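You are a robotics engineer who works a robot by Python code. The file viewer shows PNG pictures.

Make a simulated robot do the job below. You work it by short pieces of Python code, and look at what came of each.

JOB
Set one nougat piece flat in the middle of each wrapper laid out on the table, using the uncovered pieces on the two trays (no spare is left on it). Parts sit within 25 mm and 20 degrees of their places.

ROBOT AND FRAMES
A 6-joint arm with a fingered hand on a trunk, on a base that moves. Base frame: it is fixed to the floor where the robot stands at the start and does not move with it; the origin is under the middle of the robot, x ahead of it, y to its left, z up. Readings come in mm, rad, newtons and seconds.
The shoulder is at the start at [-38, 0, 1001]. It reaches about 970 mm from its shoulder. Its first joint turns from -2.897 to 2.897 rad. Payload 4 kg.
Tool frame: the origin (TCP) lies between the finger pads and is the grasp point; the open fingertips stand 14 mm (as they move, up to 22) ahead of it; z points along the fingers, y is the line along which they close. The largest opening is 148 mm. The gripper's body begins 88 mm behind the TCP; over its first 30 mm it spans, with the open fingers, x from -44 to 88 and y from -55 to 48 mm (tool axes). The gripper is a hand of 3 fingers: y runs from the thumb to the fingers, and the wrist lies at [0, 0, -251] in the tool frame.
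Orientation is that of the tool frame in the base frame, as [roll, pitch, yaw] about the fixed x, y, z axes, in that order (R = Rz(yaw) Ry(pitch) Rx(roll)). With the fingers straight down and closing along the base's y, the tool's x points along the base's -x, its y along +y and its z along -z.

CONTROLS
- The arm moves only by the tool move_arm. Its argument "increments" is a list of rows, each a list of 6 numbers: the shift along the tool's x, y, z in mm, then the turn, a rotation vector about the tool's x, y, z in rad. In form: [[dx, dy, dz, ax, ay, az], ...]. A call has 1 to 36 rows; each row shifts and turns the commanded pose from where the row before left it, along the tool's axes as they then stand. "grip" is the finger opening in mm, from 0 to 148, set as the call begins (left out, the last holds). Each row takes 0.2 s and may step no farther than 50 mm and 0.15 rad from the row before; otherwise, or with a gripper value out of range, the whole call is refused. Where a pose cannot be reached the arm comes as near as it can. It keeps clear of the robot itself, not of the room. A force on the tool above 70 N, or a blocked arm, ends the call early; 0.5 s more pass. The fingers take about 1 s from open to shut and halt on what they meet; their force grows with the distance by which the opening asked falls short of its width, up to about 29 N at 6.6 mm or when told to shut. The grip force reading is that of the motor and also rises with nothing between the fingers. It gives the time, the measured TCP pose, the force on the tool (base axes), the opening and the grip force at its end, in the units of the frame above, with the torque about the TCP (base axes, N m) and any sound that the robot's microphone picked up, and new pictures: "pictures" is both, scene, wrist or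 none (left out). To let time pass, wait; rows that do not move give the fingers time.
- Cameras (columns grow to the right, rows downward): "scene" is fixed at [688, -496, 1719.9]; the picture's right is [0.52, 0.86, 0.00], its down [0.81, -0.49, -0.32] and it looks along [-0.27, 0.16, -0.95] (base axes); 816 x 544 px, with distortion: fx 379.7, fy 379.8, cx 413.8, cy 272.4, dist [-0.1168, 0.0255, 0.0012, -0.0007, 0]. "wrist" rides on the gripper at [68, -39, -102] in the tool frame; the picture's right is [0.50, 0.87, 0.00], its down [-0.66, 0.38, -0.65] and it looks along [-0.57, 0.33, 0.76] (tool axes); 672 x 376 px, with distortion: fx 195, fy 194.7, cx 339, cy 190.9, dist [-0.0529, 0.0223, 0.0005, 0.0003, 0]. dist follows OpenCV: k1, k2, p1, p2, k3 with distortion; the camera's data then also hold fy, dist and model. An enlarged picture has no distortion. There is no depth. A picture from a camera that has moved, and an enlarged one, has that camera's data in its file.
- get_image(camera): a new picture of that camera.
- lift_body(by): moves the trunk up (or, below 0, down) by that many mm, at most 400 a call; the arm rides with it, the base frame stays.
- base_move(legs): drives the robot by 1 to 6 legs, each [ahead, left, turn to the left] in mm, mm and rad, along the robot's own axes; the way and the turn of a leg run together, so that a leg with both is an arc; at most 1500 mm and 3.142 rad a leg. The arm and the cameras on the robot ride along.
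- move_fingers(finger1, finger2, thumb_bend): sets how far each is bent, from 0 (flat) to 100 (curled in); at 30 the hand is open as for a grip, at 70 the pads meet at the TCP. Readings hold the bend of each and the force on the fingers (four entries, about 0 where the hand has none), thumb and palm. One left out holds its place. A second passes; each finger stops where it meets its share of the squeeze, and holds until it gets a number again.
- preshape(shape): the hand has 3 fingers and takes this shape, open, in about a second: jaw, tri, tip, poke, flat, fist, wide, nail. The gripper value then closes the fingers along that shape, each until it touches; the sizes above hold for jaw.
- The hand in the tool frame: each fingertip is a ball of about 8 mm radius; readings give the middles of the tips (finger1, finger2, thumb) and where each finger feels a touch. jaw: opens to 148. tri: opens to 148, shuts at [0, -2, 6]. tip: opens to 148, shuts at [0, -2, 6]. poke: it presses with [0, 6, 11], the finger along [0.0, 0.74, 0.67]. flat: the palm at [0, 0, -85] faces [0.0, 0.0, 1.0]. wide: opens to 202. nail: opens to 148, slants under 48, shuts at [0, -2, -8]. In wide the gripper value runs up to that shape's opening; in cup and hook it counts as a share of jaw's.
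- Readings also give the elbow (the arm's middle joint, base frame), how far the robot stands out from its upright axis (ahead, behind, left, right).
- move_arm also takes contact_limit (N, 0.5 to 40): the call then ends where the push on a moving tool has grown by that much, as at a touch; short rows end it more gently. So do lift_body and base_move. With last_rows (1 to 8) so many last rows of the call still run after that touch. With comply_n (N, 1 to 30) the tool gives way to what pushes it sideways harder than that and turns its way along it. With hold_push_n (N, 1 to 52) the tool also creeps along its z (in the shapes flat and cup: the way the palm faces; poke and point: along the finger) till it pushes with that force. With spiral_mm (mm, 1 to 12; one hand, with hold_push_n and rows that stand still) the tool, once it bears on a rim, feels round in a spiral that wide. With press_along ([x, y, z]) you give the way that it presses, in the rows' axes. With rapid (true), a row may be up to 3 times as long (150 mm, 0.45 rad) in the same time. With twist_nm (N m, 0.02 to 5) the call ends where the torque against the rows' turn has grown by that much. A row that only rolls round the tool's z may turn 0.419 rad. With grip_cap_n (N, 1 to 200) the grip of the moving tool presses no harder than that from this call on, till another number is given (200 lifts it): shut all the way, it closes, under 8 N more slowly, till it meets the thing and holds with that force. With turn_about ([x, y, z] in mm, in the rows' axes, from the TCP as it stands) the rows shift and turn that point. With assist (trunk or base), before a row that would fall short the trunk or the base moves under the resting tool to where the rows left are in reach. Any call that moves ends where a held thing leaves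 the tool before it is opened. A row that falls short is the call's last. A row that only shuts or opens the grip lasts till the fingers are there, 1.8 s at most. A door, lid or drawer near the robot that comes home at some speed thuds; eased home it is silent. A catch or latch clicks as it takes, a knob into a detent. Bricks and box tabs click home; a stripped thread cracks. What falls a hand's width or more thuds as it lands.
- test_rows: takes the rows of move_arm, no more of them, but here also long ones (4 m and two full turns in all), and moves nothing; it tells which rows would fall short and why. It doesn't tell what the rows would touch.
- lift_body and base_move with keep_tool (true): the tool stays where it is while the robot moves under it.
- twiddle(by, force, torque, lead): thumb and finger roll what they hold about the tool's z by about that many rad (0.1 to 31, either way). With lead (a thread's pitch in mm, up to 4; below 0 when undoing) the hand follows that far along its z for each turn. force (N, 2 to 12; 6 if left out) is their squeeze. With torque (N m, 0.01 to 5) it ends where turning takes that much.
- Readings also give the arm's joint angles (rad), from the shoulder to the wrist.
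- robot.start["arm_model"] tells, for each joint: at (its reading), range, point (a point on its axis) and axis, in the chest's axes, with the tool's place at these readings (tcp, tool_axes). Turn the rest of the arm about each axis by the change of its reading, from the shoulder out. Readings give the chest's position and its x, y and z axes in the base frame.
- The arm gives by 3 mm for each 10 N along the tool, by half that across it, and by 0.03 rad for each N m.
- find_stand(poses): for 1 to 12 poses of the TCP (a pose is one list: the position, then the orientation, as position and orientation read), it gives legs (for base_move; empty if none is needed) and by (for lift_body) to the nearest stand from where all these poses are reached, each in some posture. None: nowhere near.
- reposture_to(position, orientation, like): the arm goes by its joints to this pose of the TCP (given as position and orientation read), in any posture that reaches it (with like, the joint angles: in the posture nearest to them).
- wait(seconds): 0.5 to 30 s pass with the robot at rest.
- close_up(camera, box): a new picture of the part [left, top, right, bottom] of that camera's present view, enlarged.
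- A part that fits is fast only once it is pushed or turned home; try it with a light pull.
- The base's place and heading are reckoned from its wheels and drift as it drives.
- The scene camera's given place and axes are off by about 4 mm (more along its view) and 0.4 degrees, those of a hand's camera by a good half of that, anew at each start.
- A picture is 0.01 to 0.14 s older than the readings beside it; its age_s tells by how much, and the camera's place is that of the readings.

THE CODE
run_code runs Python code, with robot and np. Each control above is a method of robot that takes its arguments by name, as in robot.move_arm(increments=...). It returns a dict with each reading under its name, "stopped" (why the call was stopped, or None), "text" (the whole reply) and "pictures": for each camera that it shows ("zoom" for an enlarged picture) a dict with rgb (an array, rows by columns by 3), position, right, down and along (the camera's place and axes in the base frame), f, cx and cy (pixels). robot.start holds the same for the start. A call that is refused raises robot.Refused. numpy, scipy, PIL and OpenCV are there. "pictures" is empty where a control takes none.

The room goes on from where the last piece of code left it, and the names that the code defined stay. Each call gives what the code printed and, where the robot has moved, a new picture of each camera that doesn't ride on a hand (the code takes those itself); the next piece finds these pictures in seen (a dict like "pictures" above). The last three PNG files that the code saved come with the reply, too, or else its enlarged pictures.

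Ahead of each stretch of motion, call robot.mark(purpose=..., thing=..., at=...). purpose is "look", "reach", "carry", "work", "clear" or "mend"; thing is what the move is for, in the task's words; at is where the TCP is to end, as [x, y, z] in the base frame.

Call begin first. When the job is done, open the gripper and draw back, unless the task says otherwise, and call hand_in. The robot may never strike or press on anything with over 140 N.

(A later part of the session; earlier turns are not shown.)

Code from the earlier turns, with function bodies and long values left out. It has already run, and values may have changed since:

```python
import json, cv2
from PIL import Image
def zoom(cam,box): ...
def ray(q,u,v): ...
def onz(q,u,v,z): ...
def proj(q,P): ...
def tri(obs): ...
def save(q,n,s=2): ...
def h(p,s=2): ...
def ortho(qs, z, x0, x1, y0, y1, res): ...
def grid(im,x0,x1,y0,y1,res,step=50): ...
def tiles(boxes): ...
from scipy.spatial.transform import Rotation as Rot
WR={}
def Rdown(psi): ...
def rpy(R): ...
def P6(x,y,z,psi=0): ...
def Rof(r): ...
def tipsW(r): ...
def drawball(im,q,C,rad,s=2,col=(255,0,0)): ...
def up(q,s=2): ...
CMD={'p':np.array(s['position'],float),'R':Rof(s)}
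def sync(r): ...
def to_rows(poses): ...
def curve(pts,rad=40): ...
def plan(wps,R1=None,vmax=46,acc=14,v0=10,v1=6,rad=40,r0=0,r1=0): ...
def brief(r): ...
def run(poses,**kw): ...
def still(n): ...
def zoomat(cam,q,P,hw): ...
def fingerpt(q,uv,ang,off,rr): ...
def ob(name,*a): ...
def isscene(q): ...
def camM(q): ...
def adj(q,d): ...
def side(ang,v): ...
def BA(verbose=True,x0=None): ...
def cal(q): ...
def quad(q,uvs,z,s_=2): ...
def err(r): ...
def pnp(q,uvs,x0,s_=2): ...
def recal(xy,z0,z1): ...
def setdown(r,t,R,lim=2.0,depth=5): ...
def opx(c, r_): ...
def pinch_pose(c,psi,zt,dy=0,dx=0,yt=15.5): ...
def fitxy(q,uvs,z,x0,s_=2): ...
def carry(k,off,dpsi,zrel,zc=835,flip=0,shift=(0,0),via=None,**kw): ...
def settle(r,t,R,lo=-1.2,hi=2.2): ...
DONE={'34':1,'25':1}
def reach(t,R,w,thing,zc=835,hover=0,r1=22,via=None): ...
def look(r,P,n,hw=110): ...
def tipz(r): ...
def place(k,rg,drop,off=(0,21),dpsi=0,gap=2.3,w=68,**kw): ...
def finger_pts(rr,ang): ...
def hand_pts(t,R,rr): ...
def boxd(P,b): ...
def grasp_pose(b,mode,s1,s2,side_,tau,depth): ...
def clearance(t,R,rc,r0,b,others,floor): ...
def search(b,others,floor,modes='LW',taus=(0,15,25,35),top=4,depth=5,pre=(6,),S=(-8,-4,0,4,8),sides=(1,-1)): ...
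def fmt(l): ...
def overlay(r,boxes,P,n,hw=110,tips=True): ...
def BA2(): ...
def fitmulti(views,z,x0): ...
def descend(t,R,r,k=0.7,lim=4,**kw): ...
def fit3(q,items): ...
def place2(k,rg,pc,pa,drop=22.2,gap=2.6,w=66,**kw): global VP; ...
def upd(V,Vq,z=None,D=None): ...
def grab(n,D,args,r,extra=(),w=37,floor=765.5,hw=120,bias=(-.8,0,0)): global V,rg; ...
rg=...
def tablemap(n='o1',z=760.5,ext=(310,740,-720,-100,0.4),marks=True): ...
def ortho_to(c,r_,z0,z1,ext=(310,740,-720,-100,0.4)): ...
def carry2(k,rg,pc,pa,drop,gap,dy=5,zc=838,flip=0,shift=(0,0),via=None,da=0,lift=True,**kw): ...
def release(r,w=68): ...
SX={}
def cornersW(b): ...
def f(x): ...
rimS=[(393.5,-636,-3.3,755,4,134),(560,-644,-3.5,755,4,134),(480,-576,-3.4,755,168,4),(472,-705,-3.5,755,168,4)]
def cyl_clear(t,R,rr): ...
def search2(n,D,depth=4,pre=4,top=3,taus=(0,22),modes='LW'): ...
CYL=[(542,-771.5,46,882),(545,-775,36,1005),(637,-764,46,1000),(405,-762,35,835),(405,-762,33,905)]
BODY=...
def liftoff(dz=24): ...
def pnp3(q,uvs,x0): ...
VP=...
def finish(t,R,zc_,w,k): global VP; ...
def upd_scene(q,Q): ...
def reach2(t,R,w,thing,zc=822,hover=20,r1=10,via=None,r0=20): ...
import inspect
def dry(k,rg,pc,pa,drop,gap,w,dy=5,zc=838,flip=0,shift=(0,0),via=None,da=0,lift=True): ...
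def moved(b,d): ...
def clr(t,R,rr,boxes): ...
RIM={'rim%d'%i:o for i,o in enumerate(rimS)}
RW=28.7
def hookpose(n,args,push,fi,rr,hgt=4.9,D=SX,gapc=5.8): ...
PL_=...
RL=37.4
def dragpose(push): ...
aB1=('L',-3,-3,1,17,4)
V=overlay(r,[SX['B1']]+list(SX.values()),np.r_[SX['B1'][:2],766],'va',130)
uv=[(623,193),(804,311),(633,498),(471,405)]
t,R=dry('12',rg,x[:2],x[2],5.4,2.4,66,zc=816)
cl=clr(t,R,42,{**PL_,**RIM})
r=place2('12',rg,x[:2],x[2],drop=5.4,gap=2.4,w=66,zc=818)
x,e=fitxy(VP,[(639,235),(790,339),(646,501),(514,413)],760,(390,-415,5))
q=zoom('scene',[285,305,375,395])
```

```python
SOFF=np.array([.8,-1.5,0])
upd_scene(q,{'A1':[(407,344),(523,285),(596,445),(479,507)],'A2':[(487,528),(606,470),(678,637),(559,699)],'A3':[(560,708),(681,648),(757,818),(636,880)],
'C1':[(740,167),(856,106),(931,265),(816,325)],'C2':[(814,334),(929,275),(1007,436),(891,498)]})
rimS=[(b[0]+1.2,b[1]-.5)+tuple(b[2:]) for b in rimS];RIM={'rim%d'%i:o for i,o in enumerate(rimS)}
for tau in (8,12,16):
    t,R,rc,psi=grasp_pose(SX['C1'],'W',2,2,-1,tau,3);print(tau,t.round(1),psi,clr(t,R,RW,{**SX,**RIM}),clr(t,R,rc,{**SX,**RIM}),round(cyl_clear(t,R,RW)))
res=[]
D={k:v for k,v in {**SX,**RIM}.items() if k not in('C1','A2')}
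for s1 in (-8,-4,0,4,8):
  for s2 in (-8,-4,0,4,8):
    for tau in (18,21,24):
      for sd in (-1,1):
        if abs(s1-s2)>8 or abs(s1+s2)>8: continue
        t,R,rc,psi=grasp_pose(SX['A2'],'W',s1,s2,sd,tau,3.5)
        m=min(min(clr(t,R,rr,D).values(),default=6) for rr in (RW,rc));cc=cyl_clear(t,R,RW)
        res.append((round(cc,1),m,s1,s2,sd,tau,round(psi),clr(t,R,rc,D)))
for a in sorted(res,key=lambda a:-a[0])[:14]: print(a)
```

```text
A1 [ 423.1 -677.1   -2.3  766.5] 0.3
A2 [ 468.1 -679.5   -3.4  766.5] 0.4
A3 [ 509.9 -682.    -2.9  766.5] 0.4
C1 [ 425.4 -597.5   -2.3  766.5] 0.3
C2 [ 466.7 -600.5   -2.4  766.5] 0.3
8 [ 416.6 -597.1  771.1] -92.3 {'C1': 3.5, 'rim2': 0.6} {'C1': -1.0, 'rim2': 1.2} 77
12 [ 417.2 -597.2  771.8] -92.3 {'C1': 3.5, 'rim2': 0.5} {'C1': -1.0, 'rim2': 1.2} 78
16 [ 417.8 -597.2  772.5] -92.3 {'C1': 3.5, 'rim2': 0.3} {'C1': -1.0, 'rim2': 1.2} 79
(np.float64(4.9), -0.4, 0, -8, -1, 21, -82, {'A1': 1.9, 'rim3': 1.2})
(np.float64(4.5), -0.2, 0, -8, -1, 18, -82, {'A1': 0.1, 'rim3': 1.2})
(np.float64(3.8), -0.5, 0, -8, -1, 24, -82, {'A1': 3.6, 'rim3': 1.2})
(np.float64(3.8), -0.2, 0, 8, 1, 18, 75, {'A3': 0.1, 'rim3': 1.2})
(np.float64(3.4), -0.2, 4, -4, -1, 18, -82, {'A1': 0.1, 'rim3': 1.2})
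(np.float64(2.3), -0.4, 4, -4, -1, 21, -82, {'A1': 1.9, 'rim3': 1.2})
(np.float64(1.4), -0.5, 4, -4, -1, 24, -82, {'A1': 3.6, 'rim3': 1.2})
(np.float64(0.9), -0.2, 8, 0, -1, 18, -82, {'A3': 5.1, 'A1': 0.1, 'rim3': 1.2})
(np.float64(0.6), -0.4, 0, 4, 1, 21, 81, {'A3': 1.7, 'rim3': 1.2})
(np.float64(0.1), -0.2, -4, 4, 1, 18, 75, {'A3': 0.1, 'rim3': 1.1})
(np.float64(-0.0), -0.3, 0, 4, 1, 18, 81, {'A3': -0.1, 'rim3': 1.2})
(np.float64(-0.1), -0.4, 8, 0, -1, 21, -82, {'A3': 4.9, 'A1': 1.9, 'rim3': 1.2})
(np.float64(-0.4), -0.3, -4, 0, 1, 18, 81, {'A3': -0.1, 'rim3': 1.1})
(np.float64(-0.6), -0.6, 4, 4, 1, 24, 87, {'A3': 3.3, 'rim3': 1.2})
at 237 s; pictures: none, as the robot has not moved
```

```python
def cyl_parts(t,R,rr):
    P,Rd=hand_pts(t,R,rr);P=np.vstack([P,t+BODY[:,:3]@R.T]);Rd=np.r_[Rd,BODY[:,3]];o=[]
    for x_,y_,rad,zt in CYL:
        q_=np.c_[np.hypot(P[:,0]-x_,P[:,1]-y_)-rad,P[:,2]-zt]
        d=np.linalg.norm(np.maximum(q_,0),axis=1)+np.minimum(q_.max(1),0)-Rd;o.append((int(d.argmin()),int(round(d.min()))))
    return o
_gp0=globals().get('_gp0',grasp_pose)
def grasp_pose(b,mode,s1,s2,side_,tau,depth,lean=0):
    """lean: the hand tips toward +y about the tip on the -y side"""
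    t,R,rc,psi=_gp0(b,mode,s1,s2,side_,tau,depth)
    if lean:
        T=[t+R@np.array([f*rc*np.cos(np.pi/6),rc/2,6]) for f in (1,-1)];A=min(T,key=lambda p:p[1])
        Q=Rot.from_euler('x',-lean,degrees=True).as_matrix();t=A+Q@(t-A);R=Q@R
    return t,R,rc,psi
for s1,s2 in ((0,0),(2,-2),(0,-4),(-2,-2)):
  for tau in (20,23):
    for lean in (0,5,7):
        t,R,rc,psi=grasp_pose(SX['A2'],'W',s1,s2,-1,tau,3,lean)
        print(s1,s2,tau,lean,round(psi),cyl_parts(t,R,RW),clr(t,R,RW,D),clr(t,R,rc,D),round(hand_pts(t,R,RW)[0][:,2].min(),1))
```

```text
0 0 20 0 -93 [(37, 1), (33, -11), (33, 10), (29, 41), (30, 38)] {'A1': 3.3, 'rim3': 0.1} {'A1': 1.6, 'rim3': 1.6} 762.6
0 0 20 5 -93 [(19, 6), (33, 11), (33, 25), (12, 43), (30, 44)] {'A1': 1.3, 'rim3': 0.5} {'A1': -0.4, 'rim3': 1.6} 758.7
0 0 20 7 -93 [(19, 7), (33, 19), (33, 31), (12, 43), (12, 45)] {'A1': 0.5, 'rim3': 0.7} {'A1': -1.2, 'rim3': 1.6} 757.1
0 0 23 0 -93 [(37, -2), (33, -11), (33, 0), (26, 42), (30, 42)] {'A1': 5.3, 'rim3': -0.0} {'A1': 3.3, 'rim3': 1.6} 762.5
0 0 23 5 -93 [(37, 4), (33, 10), (33, 15), (12, 43), (12, 45)] {'A1': 3.3, 'rim3': 0.4} {'A1': 1.3, 'rim3': 1.6} 758.6
0 0 23 7 -93 [(19, 6), (33, 19), (33, 22), (11, 43), (11, 45)] {'A1': 2.4, 'rim3': 0.6} {'A1': 0.5, 'rim3': 1.6} 757.0
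2 -2 20 0 -88 [(37, 2), (33, -3), (33, 15), (29, 37), (29, 39)] {'A1': 3.4, 'rim3': 0.1} {'A1': 1.6, 'rim3': 1.6} 762.6
2 -2 20 5 -88 [(19, 5), (33, 18), (33, 30), (25, 40), (25, 42)] {'A1': 1.6, 'rim3': 0.5} {'A1': -0.1, 'rim3': 1.6} 758.7
2 -2 20 7 -88 [(19, 7), (19, 21), (33, 37), (25, 42), (25, 44)] {'A1': 0.9, 'rim3': 0.7} {'A1': -0.8, 'rim3': 1.6} 757.1
2 -2 23 0 -88 [(37, 0), (33, -2), (33, 6), (26, 38), (26, 40)] {'A1': 5.3, 'rim3': 0.0} {'A1': 3.3, 'rim3': 1.6} 762.5
2 -2 23 5 -88 [(19, 4), (19, 19), (33, 22), (25, 41), (25, 43)] {'A1': 3.6, 'rim3': 0.4} {'A1': 1.6, 'rim3': 1.6} 758.6
2 -2 23 7 -88 [(19, 5), (19, 20), (33, 29), (25, 42), (25, 44)] {'A1': 2.9, 'rim3': 0.5} {'A1': 0.9, 'rim3': 1.6} 757.0
0 -4 20 0 -88 [(37, 3), (33, -3), (33, 17), (29, 37), (30, 38)] {'A1': 3.4, 'rim3': 0.1} {'A1': 1.6, 'rim3': 1.6} 762.6
0 -4 20 5 -88 [(19, 7), (33, 18), (33, 32), (25, 40), (25, 42)] {'A1': 1.6, 'rim3': 0.5} {'A1': -0.1, 'rim3': 1.6} 758.7
0 -4 20 7 -88 [(19, 8), (19, 23), (33, 38), (25, 41), (25, 43)] {'A1': 0.9, 'rim3': 0.7} {'A1': -0.8, 'rim3': 1.6} 757.1
0 -4 23 0 -88 [(37, 1), (33, -2), (33, 7), (26, 37), (26, 39)] {'A1': 5.3, 'rim3': 0.0} {'A1': 3.3, 'rim3': 1.6} 762.5
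0 -4 23 5 -88 [(19, 5), (33, 19), (33, 24), (25, 41), (25, 43)] {'A1': 3.6, 'rim3': 0.4} {'A1': 1.6, 'rim3': 1.6} 758.6
0 -4 23 7 -88 [(19, 7), (19, 21), (33, 30), (25, 42), (25, 44)] {'A1': 2.9, 'rim3': 0.5} {'A1': 0.9, 'rim3': 1.6} 757.0
-2 -2 20 0 -93 [(37, 2), (33, -10), (33, 12), (29, 41), (30, 36)] {'A1': 3.3, 'rim3': 0.1} {'A1': 1.6, 'rim3': 1.6} 762.6
-2 -2 20 5 -93 [(37, 8), (33, 11), (33, 26), (13, 42), (30, 43)] {'A1': 1.3, 'rim3': 0.5} {'A1': -0.4, 'rim3': 1.6} 758.7
-2 -2 20 7 -93 [(19, 9), (33, 19), (33, 33), (12, 42), (12, 44)] {'A1': 0.5, 'rim3': 0.7} {'A1': -1.2, 'rim3': 1.6} 757.1
-2 -2 23 0 -93 [(37, 0), (33, -11), (33, 1), (26, 41), (30, 41)] {'A1': 5.3, 'rim3': -0.0} {'A1': 3.3, 'rim3': 1.6} 762.5
-2 -2 23 5 -93 [(37, 5), (33, 10), (33, 17), (12, 42), (12, 44)] {'A1': 3.3, 'rim3': 0.4} {'A1': 1.3, 'rim3': 1.6} 758.6
-2 -2 23 7 -93 [(19, 7), (33, 19), (33, 23), (12, 42), (12, 44)] {'A1': 2.4, 'rim3': 0.6} {'A1': 0.5, 'rim3': 1.6} 757.0
at 237 s; pictures: none, as the robot has not moved
```

```python
D1={k:v for k,v in {**SX,**RIM}.items() if k not in('C1','C2','A1')}
for s1,s2 in ((3,3),(4,0),(0,4),(5,5)):
  for tau in (8,14):
    for lean in (0,5):
        t,R,rc,psi=grasp_pose(SX['A1'],'W',s1,s2,-1,tau,3,lean)
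        print('A1',s1,s2,tau,lean,round(psi),cyl_parts(t,R,RW),clr(t,R,RW,D1),clr(t,R,rc,D1))
D2={k:v for k,v in D1.items() if k!='A2'}
for s1,s2 in ((0,0),(2,2),(2,-2)):
  for tau in (0,6):
    for lean in (0,4):
        t,R,rc,psi=grasp_pose(SX['A2'],'W',s1,s2,-1,tau,3,lean)
        print('A2',s1,s2,tau,lean,round(psi),cyl_parts(t,R,RW),clr(t,R,RW,D2),clr(t,R,rc,D2))
for s in (3,6):
  for tau in (0,-4):
    t,R,rc,psi=grasp_pose(SX['A3'],'L',s,s,-1,tau,5);print('A3',s,tau,cyl_parts(t,R,RL),clr(t,R,RL,RIM))
```

```text
A1 3 3 8 0 -92 [(30, 48), (33, 35), (33, 95), (18, 10), (30, 3)] {'rim3': 0.6} {'rim0': 5.9, 'rim3': 1.5}
A1 3 3 8 5 -92 [(19, 50), (33, 51), (33, 105), (17, 12), (30, 13)] {'rim0': 5.5, 'rim3': 1.0} {'rim0': 4.0, 'rim3': 1.5}
A1 3 3 14 0 -92 [(30, 38), (33, 16), (33, 70), (16, 12), (30, 7)] {'rim3': 0.4} {'rim3': 1.5}
A1 3 3 14 5 -92 [(37, 44), (33, 34), (33, 81), (16, 13), (16, 15)] {'rim3': 0.8} {'rim3': 1.5}
A1 4 0 8 0 -87 [(19, 46), (33, 37), (33, 97), (17, 13), (30, 4)] {'rim3': 0.6} {'rim0': 5.9, 'rim3': 1.5}
A1 4 0 8 5 -87 [(19, 48), (33, 54), (33, 107), (16, 15), (30, 14)] {'rim3': 1.0} {'rim0': 4.3, 'rim3': 1.5}
A1 4 0 14 0 -87 [(37, 40), (33, 21), (33, 73), (16, 15), (30, 9)] {'rim3': 0.4} {'rim3': 1.5}
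A1 4 0 14 5 -87 [(19, 43), (33, 39), (33, 84), (15, 16), (30, 18)] {'rim3': 0.8} {'rim3': 1.5}
A1 0 4 8 0 -98 [(30, 48), (33, 34), (33, 95), (19, 4), (30, 3)] {'rim3': 0.6} {'rim0': 5.9, 'rim3': 1.5}
A1 0 4 8 5 -98 [(19, 54), (33, 50), (33, 105), (19, 7), (19, 9)] {'rim0': 5.5, 'rim3': 1.1} {'rim0': 3.7, 'rim3': 1.5}
A1 0 4 14 0 -98 [(30, 38), (33, 13), (33, 69), (18, 7), (30, 5)] {'rim3': 0.4} {'rim3': 1.5}
A1 0 4 14 5 -98 [(30, 45), (33, 31), (33, 79), (17, 9), (17, 11)] {'rim3': 0.8} {'rim3': 1.5}
A1 5 5 8 0 -92 [(19, 46), (33, 33), (33, 93), (18, 11), (30, 4)] {'rim3': 0.6} {'rim0': 5.9, 'rim3': 1.5}
A1 5 5 8 5 -92 [(19, 48), (33, 50), (33, 103), (16, 13), (30, 14)] {'rim0': 4.9, 'rim3': 1.0} {'rim0': 4.0, 'rim3': 1.5}
A1 5 5 14 0 -92 [(30, 37), (33, 15), (33, 68), (16, 13), (30, 8)] {'rim3': 0.4} {'rim3': 1.5}
A1 5 5 14 5 -92 [(37, 42), (33, 33), (33, 79), (16, 14), (16, 16)] {'rim3': 0.8} {'rim3': 1.5}
A2 0 0 0 0 -93 [(19, 17), (33, 31), (33, 90), (30, 26), (30, 13)] {'rim3': 1.0} {'rim3': 1.6}
A2 0 0 0 4 -93 [(19, 19), (19, 34), (33, 98), (30, 31), (30, 20)] {'rim3': 1.3} {'rim3': 1.6}
A2 0 0 6 0 -93 [(19, 13), (33, 13), (33, 65), (30, 32), (30, 19)] {'rim3': 0.7} {'rim3': 1.6}
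A2 0 0 6 4 -93 [(19, 15), (33, 28), (33, 74), (30, 36), (30, 26)] {'rim3': 1.1} {'rim3': 1.6}
A2 2 2 0 0 -93 [(19, 15), (33, 29), (33, 88), (30, 27), (30, 14)] {'rim3': 1.0} {'rim3': 1.6}
A2 2 2 0 4 -93 [(19, 18), (19, 32), (33, 96), (30, 32), (30, 21)] {'rim3': 1.3} {'rim3': 1.6}
A2 2 2 6 0 -93 [(19, 11), (33, 12), (33, 63), (30, 33), (30, 20)] {'rim3': 0.7} {'rim3': 1.6}
A2 2 2 6 4 -93 [(19, 13), (33, 27), (33, 72), (30, 37), (30, 27)] {'rim3': 1.1} {'rim3': 1.6}
A2 2 -2 0 0 -88 [(19, 14), (19, 29), (33, 89), (30, 25), (30, 12)] {'rim3': 1.0} {'rim3': 1.6}
A2 2 -2 0 4 -88 [(19, 17), (19, 31), (33, 97), (30, 30), (30, 19)] {'rim3': 1.3} {'rim3': 1.6}
A2 2 -2 6 0 -88 [(19, 10), (33, 14), (33, 66), (30, 32), (30, 19)] {'rim3': 0.7} {'rim3': 1.6}
A2 2 -2 6 4 -88 [(19, 13), (19, 27), (33, 75), (30, 36), (30, 26)] {'rim3': 1.0} {'rim3': 1.6}
A3 3 0 [(30, 14), (33, 16), (9, 47), (19, 44), (19, 46)] {}
A3 3 -4 [(30, 22), (33, 33), (9, 49), (19, 47), (19, 49)] {}
A3 6 0 [(30, 17), (33, 19), (9, 49), (19, 47), (19, 49)] {}
A3 6 -4 [(30, 25), (33, 36), (9, 51), (19, 50), (19, 52)] {}
at 237 s; pictures: none, as the robot has not moved
```

```python
src=inspect.getsource(grab) if 'GRABSRC' not in globals() else GRABSRC
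GRABSRC=src
exec(src.replace('bias=(-.8,0,0)):','bias=(0,0,0),**kw):').replace('r=descend(t,R,r)','r=descend(t,R,r,**kw)'))
aC=('W',2,2,-1,12,3)
t,R,rc,psi=grasp_pose(SX['C1'],*aC)
r=reach2(t,R,56,'nougat piece on the small tray',zc=815,hover=22,r0=18,r1=8)
V=overlay(r,[SX['C1']]+list(SX.values()),np.r_[SX['C1'][:2],766],'va',130)
```

```text
least room to the jars and bag 77.5 15
t 240.0 stop None pos [419.5, -596.7, 796.2] err [2.3 0.5 2.4] rot [-0.22  0.13 -0.21] F [-0.6, -1.3, 0.3] w 55.6 ff 0.0 [0.0, 0.1, 0.1, 0.0, 0.1, 0.0] [[31.1, 17.8, 5.8], [-31.2, 17.5, 6.1], [-0.4, -35.7, 5.8]] {}
aim [ 417.2 -597.2  771.8]
at 240 s; pictures: scene, va.png
```

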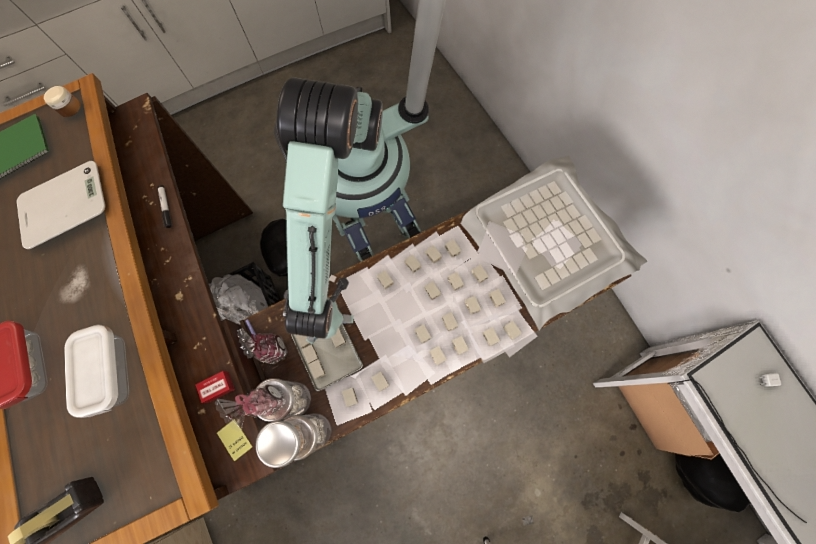

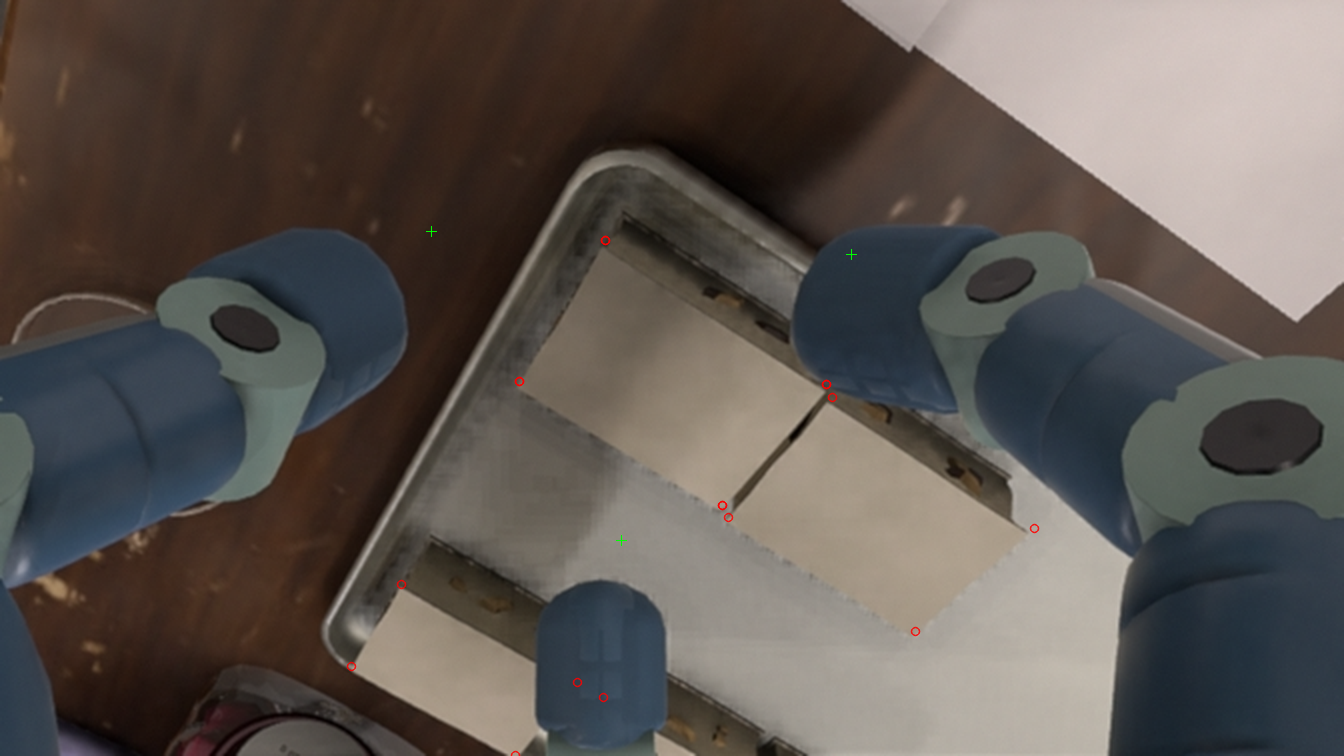

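```python
upd(V,{'C1':[(519,387),(606,248),(824,390),(723,511)]},D=SX)
r=grab('C1',SX,aC,r,rimS,w=22,floor=749,bias=(0,0,.3),hw=130,grip=41)
```

```text
C1 (426.0, -598.5, -2.3, 766.5) 0.2
[ 417.8 -598.2  771.8] 23.5 -92.3 clear 0.5
t 241.6 stop None pos [416.4, -596.9, 771.0] err [0.3 1.6 0.6] rot [-0.22  0.13 -0.09] F [0.0, 0.0, 0.0] w 40.1 ff 0.0 [0.0, 0.1, 0.0, 0.0, 0.0, 0.1] [[25.2, 14.0, 5.4], [-24.1, 13.4, 6.0], [-0.4, -26.9, 6.3]] {}
off aim [-1.4  1.3 -1.1]
t 242.8 stop None pos [416.4, -596.9, 771.2] err [0.3 1.6 0.8] rot [-0.22  0.13 -0.09] F [-0.3, 0.3, 0.2] w 27.8 ff 10.4 [7.1, 7.3, 0.0, 0.0, 2.2, 0.0] [[19.0, 7.2, 5.5], [-20.6, 8.5, 5.0], [-0.1, -13.4, 3.1]] {'touch': [[13.7, 7.4, 6.5], [-13.8, 7.4, 5.7], [3.8, -14.3, 10.9]]}
at 243 s; pictures: scene, va.png, vb.png
```

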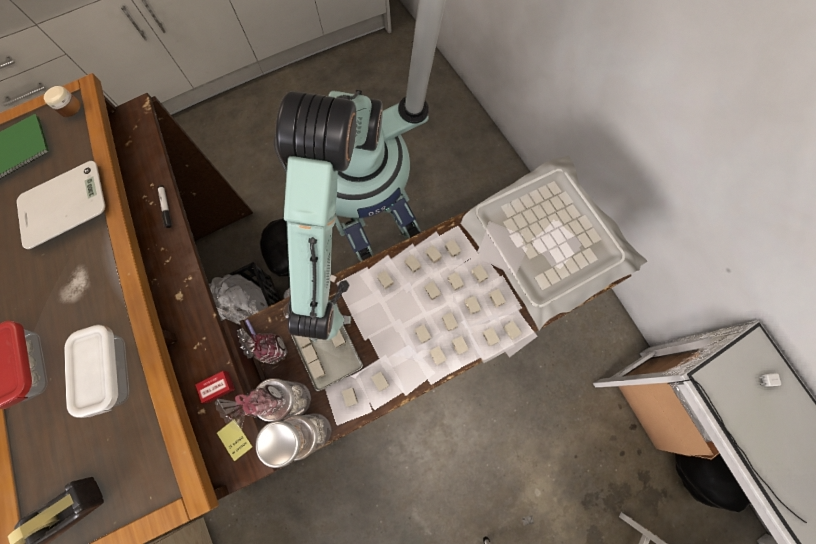

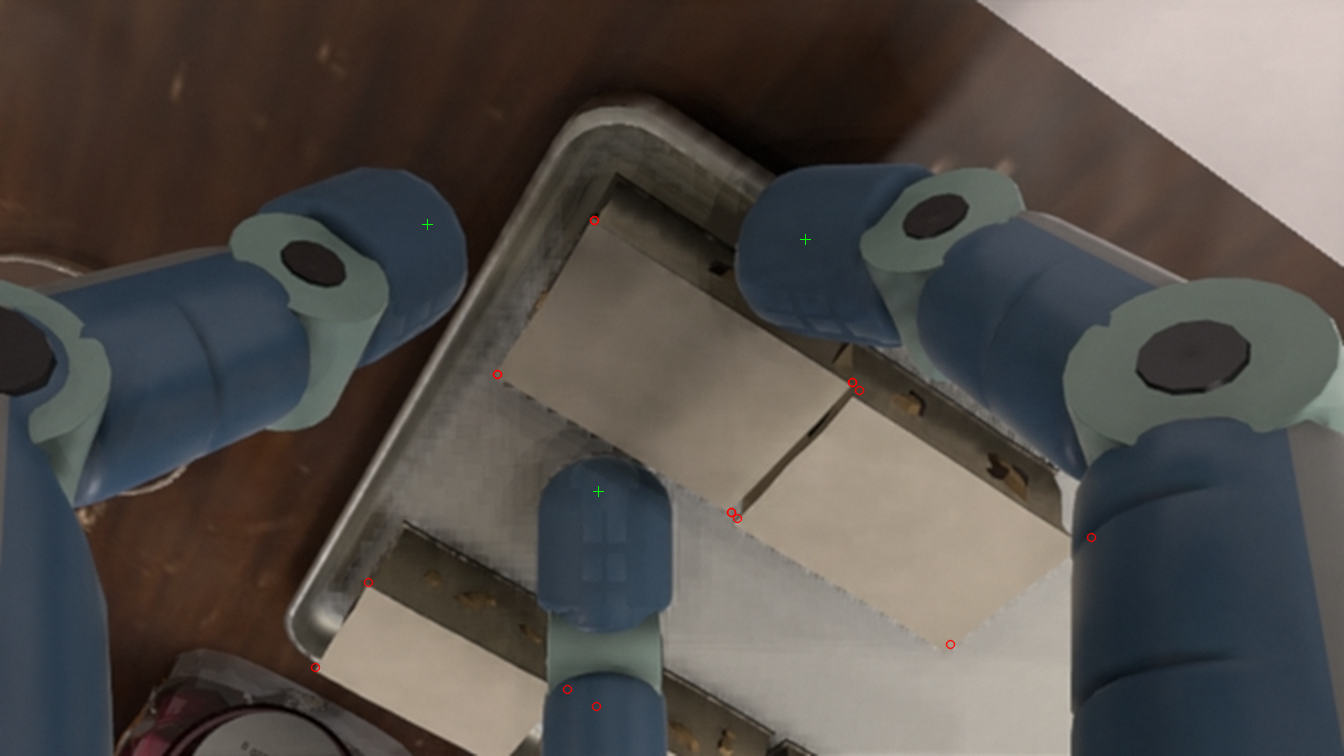

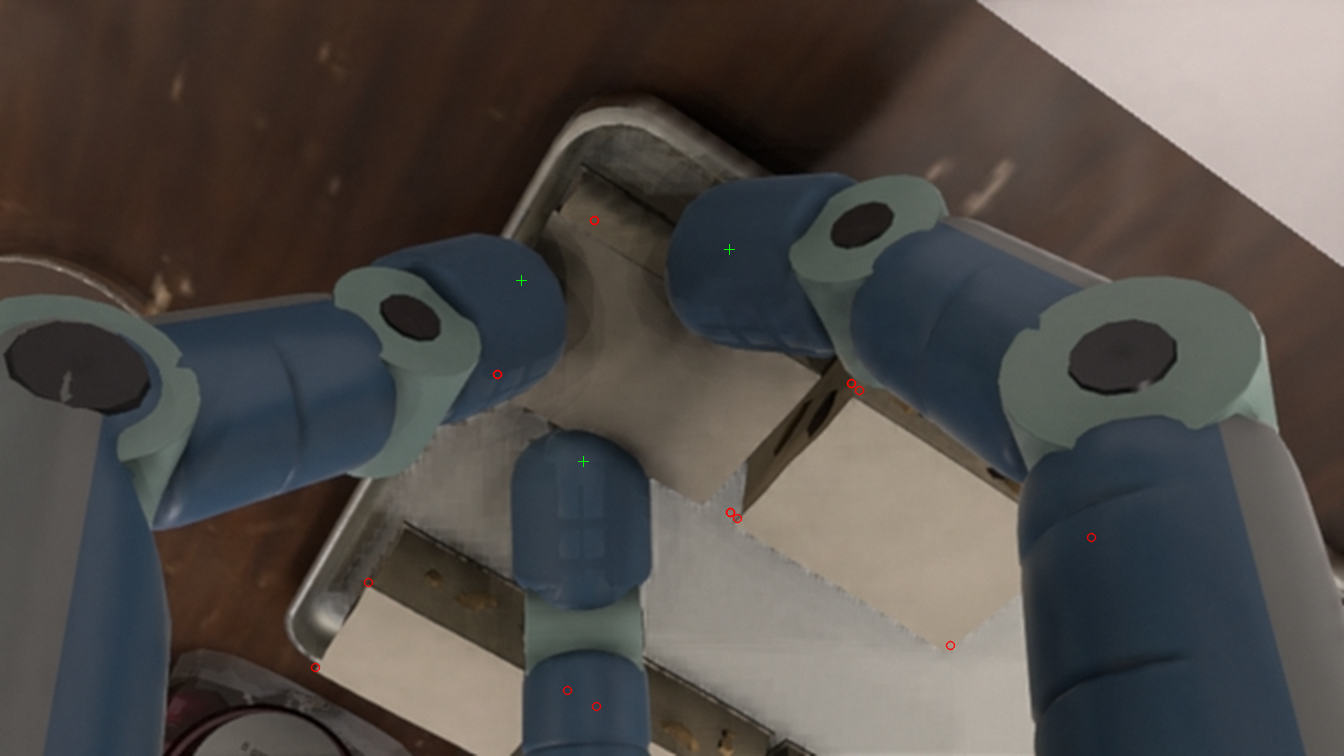

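```python
uv=[None,(558,209),(818,371),(702,506)]
for z in (766.5,768): print(z,fitxy(V,uv,z,SX['C1'][:3]))
x,e=fitxy(V,uv,767.5,SX['C1'][:3])
SX.pop('C1');p0=CMD['p'].copy()
r,zc_=carry2('21',rg,x[:2],x[2],5.4,3.2,zc=812,lift=False,via=[p0+[1.5,0,38]])
print('over',round(tipz(r)-zc_,1))
VP=look(r,np.r_[WR['21'][0],762],'va',130)
```

```text
766.5 (array([ 421.7, -599.7,   -2. ]), np.float64(0.4))
768 (array([ 421.4, -598.9,   -2. ]), np.float64(0.3))
t 244.8 stop None pos [448.0, -487.4, 769.8] err [0.5 0.9 0.6] rot [-0.22  0.13  0.14] F [0.2, -0.1, -0.2] w 27.8 ff 10.3 [7.1, 7.2, 0.0, 0.1, 2.0, 0.1] [[19.0, 7.2, 5.5], [-20.6, 8.5, 5.0], [-0.1, -13.4, 3.1]] {'touch': [[13.7, 6.9, 5.6], [-14.6, 8.0, 5.9], [3.2, -13.9, 10.8]]}
aim [ 447.5 -488.3  769. ]
over 0.8
at 245 s; pictures: scene, va.png
```

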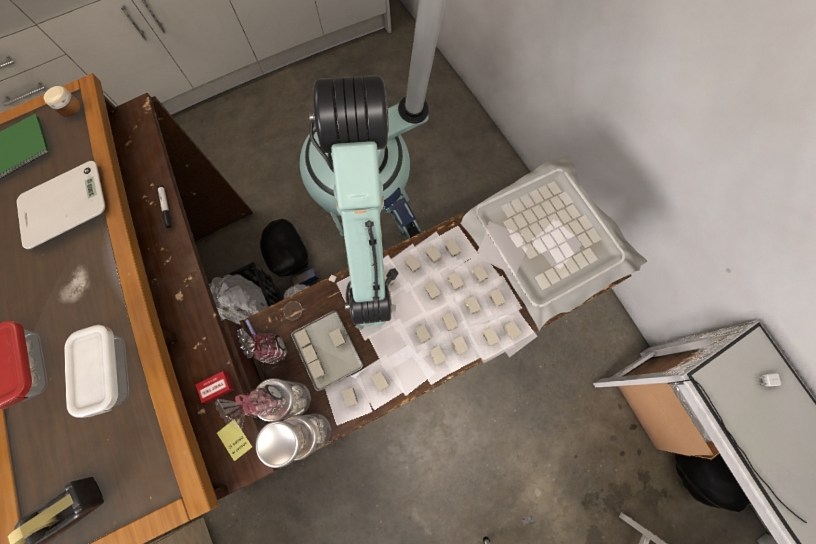

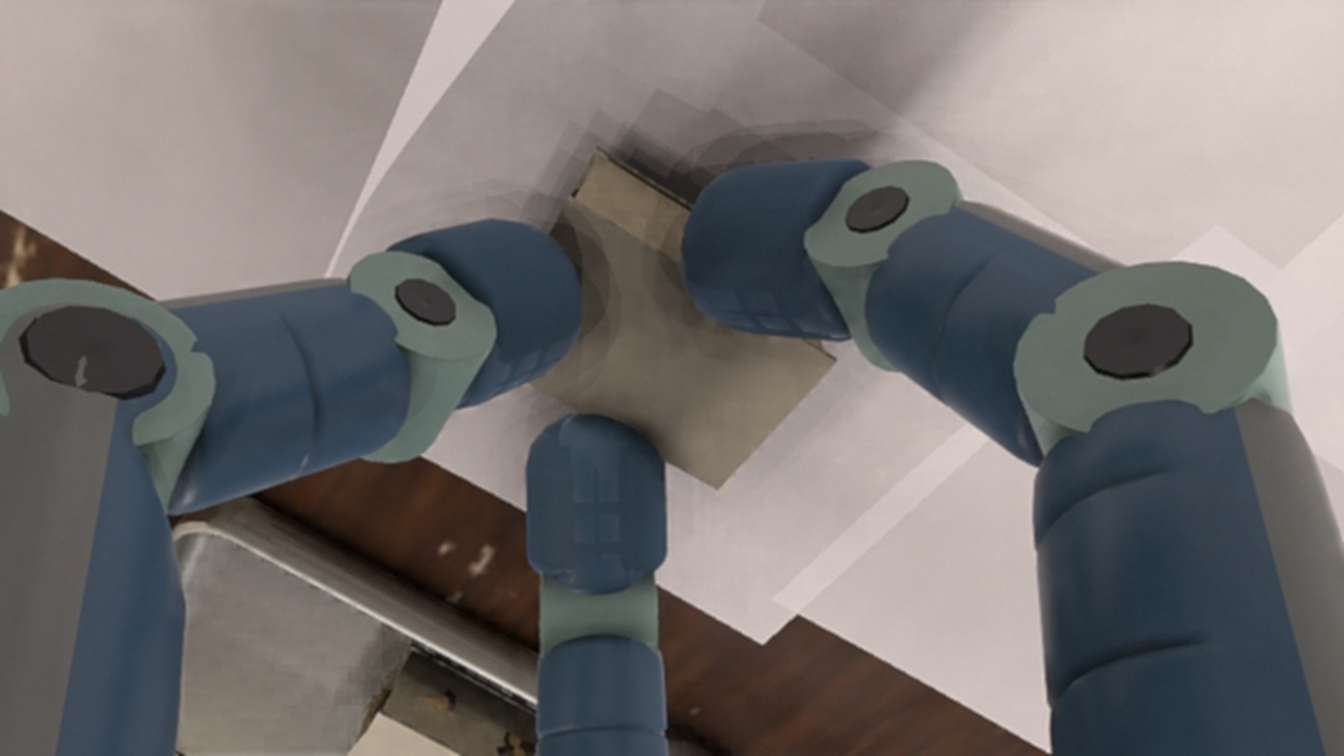

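```python
r=release(r,52);DONE['21']=1
VP=look(r,np.r_[WR['21'][0],760],'vb',150)
```

```text
t 246.0 stop None pos [448.0, -487.6, 770.1] err [0.5 0.7 0.9] rot [-0.22  0.13  0.14] F [0.2, -0.1, 0.7] w 51.9 ff 0.0 [0.1, 0.1, 0.1, 0.0, 0.0, 0.1] [[29.6, 16.3, 5.4], [-29.5, 17.0, 5.1], [-0.3, -32.6, 5.4]] {}
at 246 s; pictures: scene, vb.png
```

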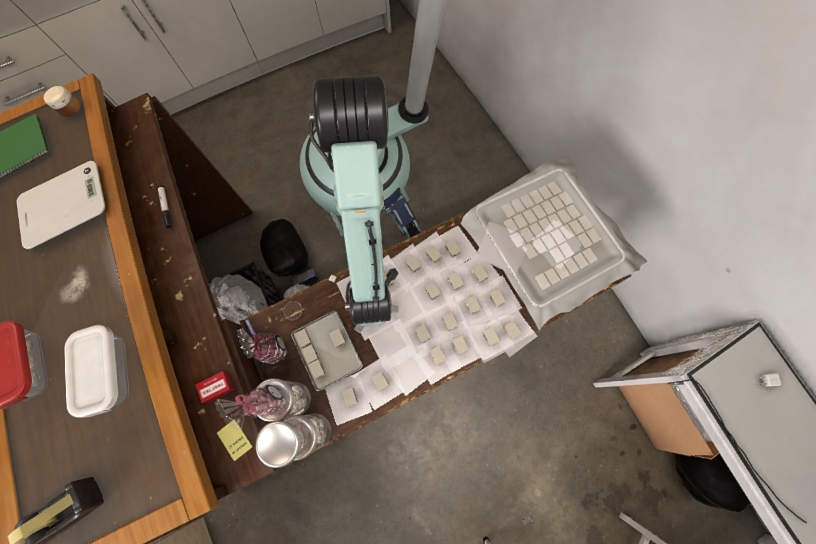

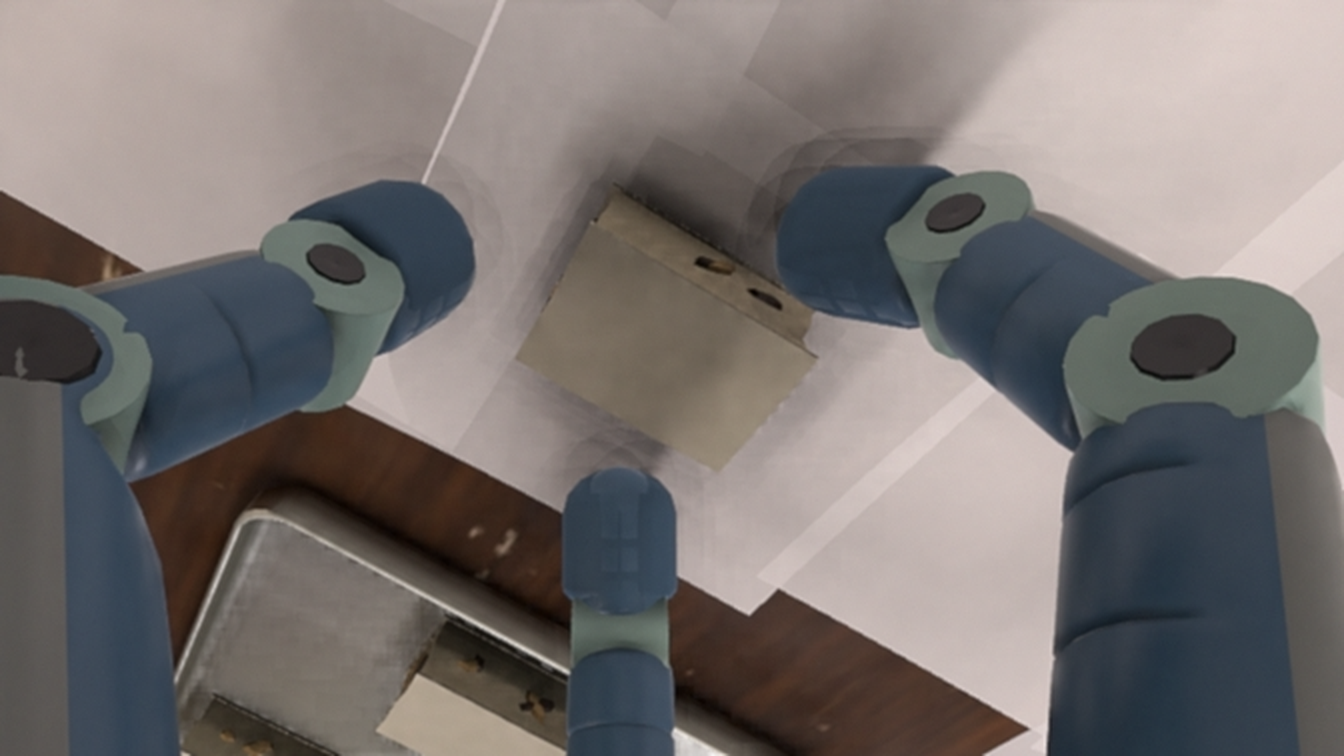

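```python
x,e=fitxy(VP,[(515,357),(595,222),(817,358),(719,472)],760,(457,-491,-2));print(x,e,WR['21'][:2]);PL_['p21']=(*x,760)
SX['C2']=moved(SX['C2'],(.3,-.8))
t,R,rc,psi=grasp_pose(SX['C2'],*aC);print(clr(t,R,RW,{**SX,**RIM}))
r=reach2(t,R,52,'nougat piece on the small tray',zc=808,hover=22,r0=18,r1=8)
V=overlay(r,[SX['C2']]+list(SX.values()),np.r_[SX['C2'][:2],766],'va',130)
```

```text
[ 454.5 -488.1   -1.2] 0.4 (array([ 457.49902761, -490.82499294]), np.float64(-2.23566950970757))
{'C2': 3.5, 'rim2': 0.5}
least room to the jars and bag 71.9 7
t 247.9 stop None pos [459.2, -599.4, 795.5] err [0.4 1.6 1.7] rot [-0.11  0.13  0.01] F [0.1, 0.1, 1.5] w 51.8 ff 0.1 [0.1, 0.0, 0.1, 0.0, 0.1, 0.1] [[29.6, 16.3, 5.4], [-29.5, 17.0, 5.1], [-0.1, -33.6, 6.0]] {}
aim [ 458.8 -601.   771.8]
at 248 s; pictures: scene, va.png
```

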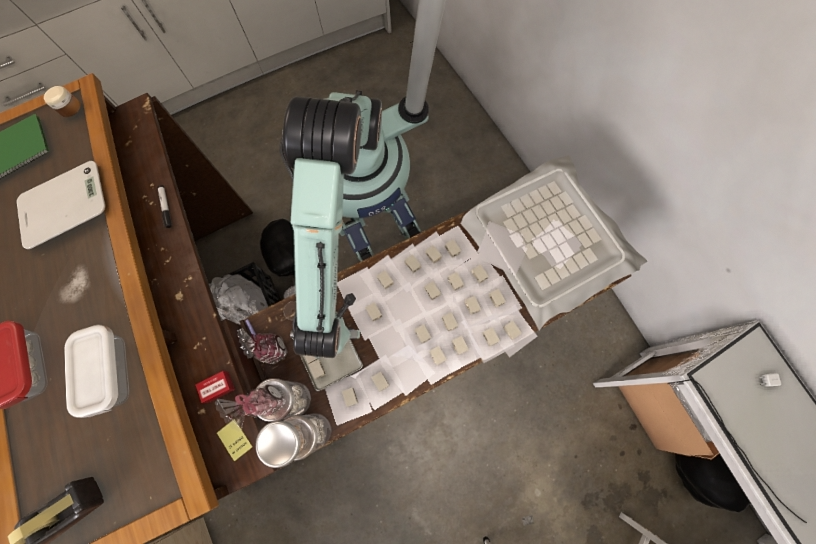

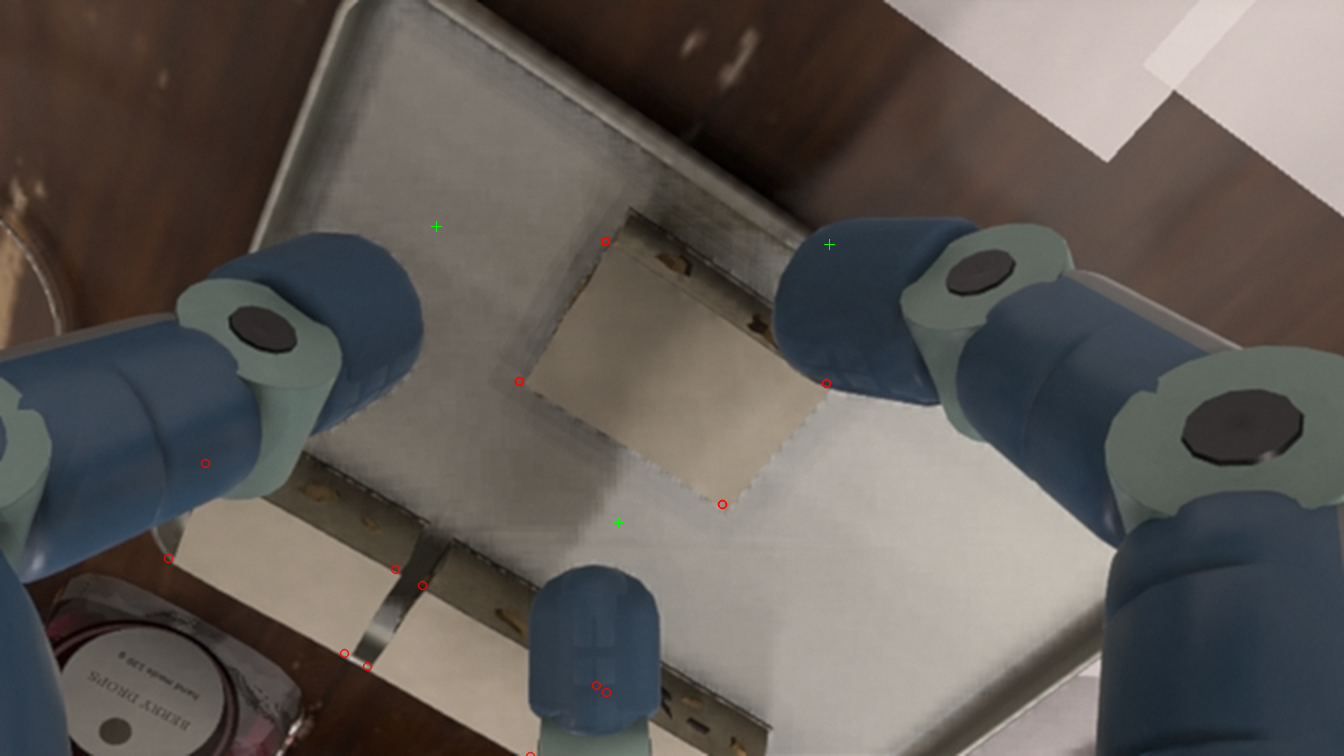

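```python
upd(V,{'C2':[(524,385),(613,244),(830,388),(726,508)]},D=SX)
r=grab('C2',SX,aC,r,rimS,w=22,floor=749,bias=(0,0,0),hw=130,grip=41)
```

```text
C2 (468.0, -601.4, -2.7, 766.5) 0.3
[ 459.8 -601.   771.8] 23.5 -92.7 clear 0.5
t 249.4 stop None pos [460.5, -600.4, 771.6] err [1.  1.7 1. ] rot [-0.22  0.13  0.3 ] F [0.2, 0.1, -0.1] w 40.9 ff 0.0 [0.0, 0.0, 0.0, 0.1, 0.1, 0.0] [[24.9, 14.0, 5.7], [-25.4, 14.1, 6.4], [0.1, -27.6, 5.8]] {}
off aim [ 0.7  0.6 -0.2]
t 250.7 stop None pos [460.4, -600.4, 771.8] err [0.9 1.7 1.2] rot [-0.22  0.13  0.3 ] F [1.1, 0.7, -0.5] w 28.5 ff 10.1 [8.1, 8.0, 0.0, 0.1, 2.3, 0.0] [[19.3, 7.0, 5.7], [-18.7, 6.7, 5.3], [-0.9, -15.4, 3.2]] {'touch': [[14.4, 7.4, 6.5], [-14.0, 7.5, 5.4], [-0.3, -17.2, 11.9]]}
at 251 s; pictures: scene, va.png, vb.png
```

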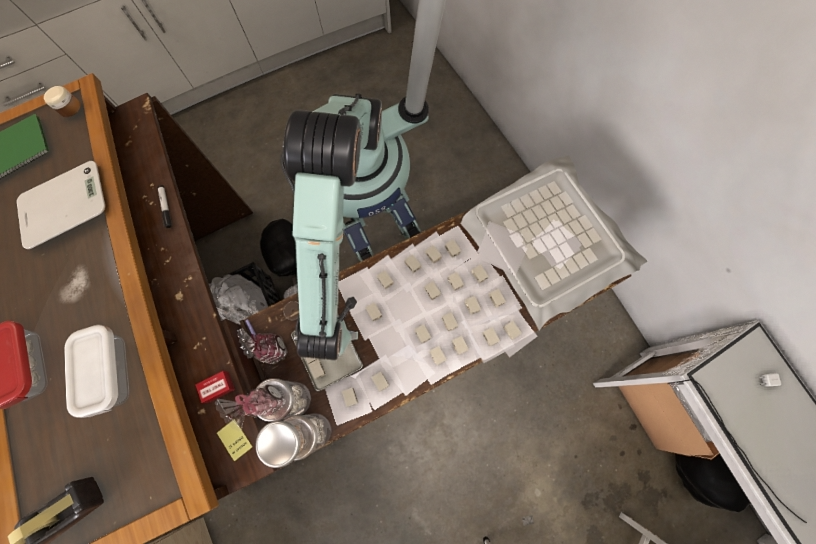

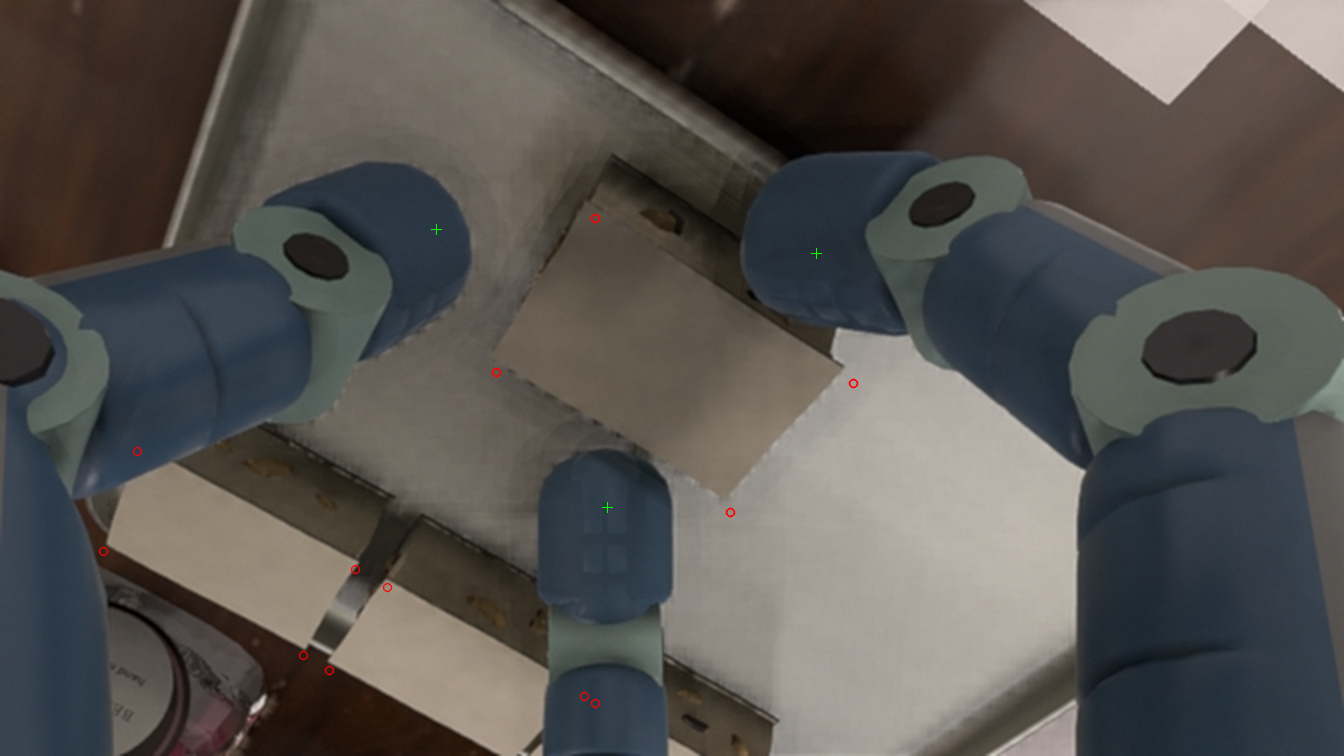

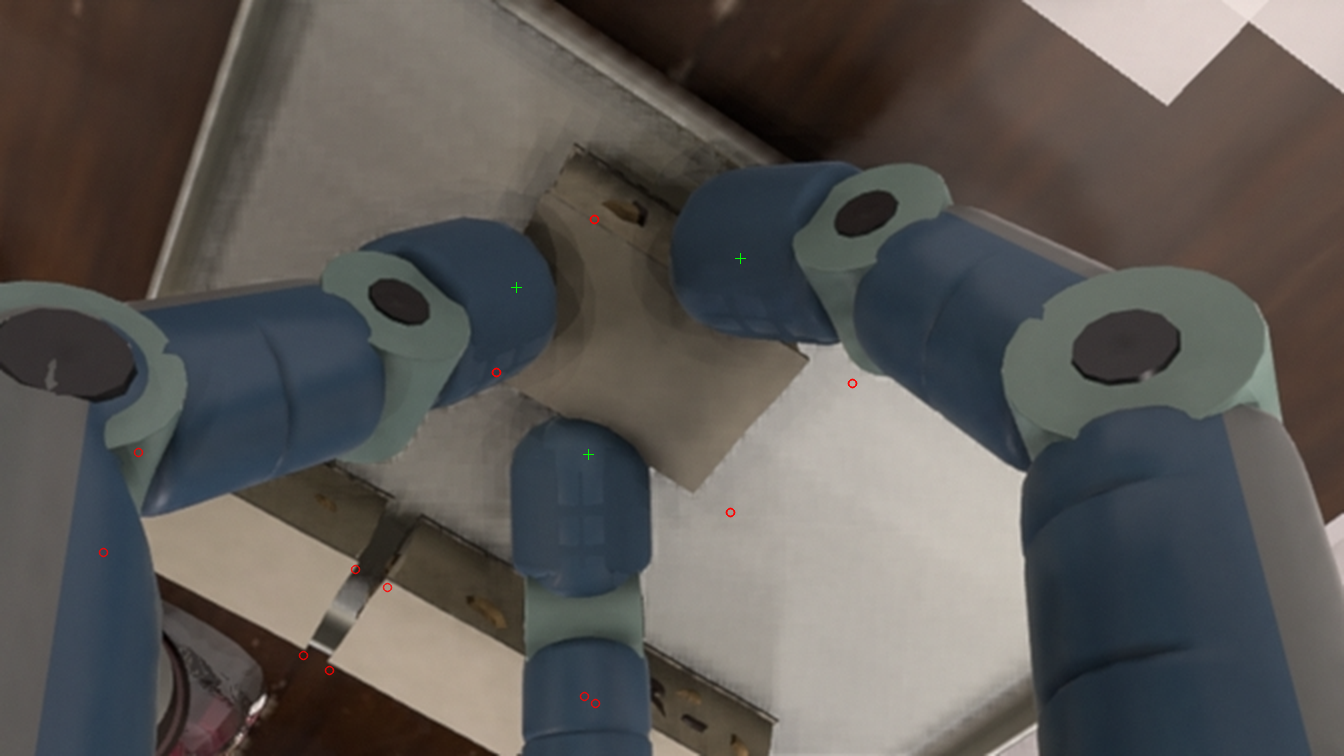

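```python
uv=[None,(548,193),(809,358),(693,492)]
x,e=fitxy(V,uv,767.5,SX['C2'][:3]);print(x,e)
ext=(480,710,-710,-360,0.25)
o,T=tablemap('o1',z=744.5,ext=ext,marks=False)
im=np.array(Image.open('o1.png'))
for k in ('41','42','43','31','32','44'):
    c_,a_,cr=WR[k];print(k,np.round(c_,1),np.round(cr,0).tolist())
    for P in np.array(cr)[:,:2]: cv2.circle(im,(int((P[1]-ext[2])/ext[4]),int((P[0]-ext[0])/ext[4])),5,(255,0,0) if k in('43',) else (0,0,255),1)
    cv2.drawMarker(im,(int((c_[1]-ext[2])/ext[4]),int((c_[0]-ext[0])/ext[4])),(255,0,0),cv2.MARKER_CROSS,12,1)
Image.fromarray(im).save('o1.png')
```

```text
[ 461.4 -600.9   -2.4] 0.3
41 [ 610.  -644.6] [[553.0, -683.0], [567.0, -591.0], [667.0, -606.0], [653.0, -698.0]]
42 [ 616.8 -559.1] [[568.0, -606.0], [564.0, -515.0], [667.0, -513.0], [669.0, -602.0]]
43 [ 623.  -483.1] [[576.0, -534.0], [572.0, -446.0], [669.0, -430.0], [675.0, -522.0]]
31 [ 551.  -482.4] [[498.0, -526.0], [503.0, -433.0], [603.0, -439.0], [599.0, -531.0]]
32 [ 569.3 -407.3] [[518.0, -453.0], [519.0, -359.0], [621.0, -362.0], [619.0, -455.0]]
44 [ 637.7 -406. ] [[587.0, -451.0], [588.0, -360.0], [689.0, -360.0], [687.0, -453.0]]
at 251 s; pictures: o1.png
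```

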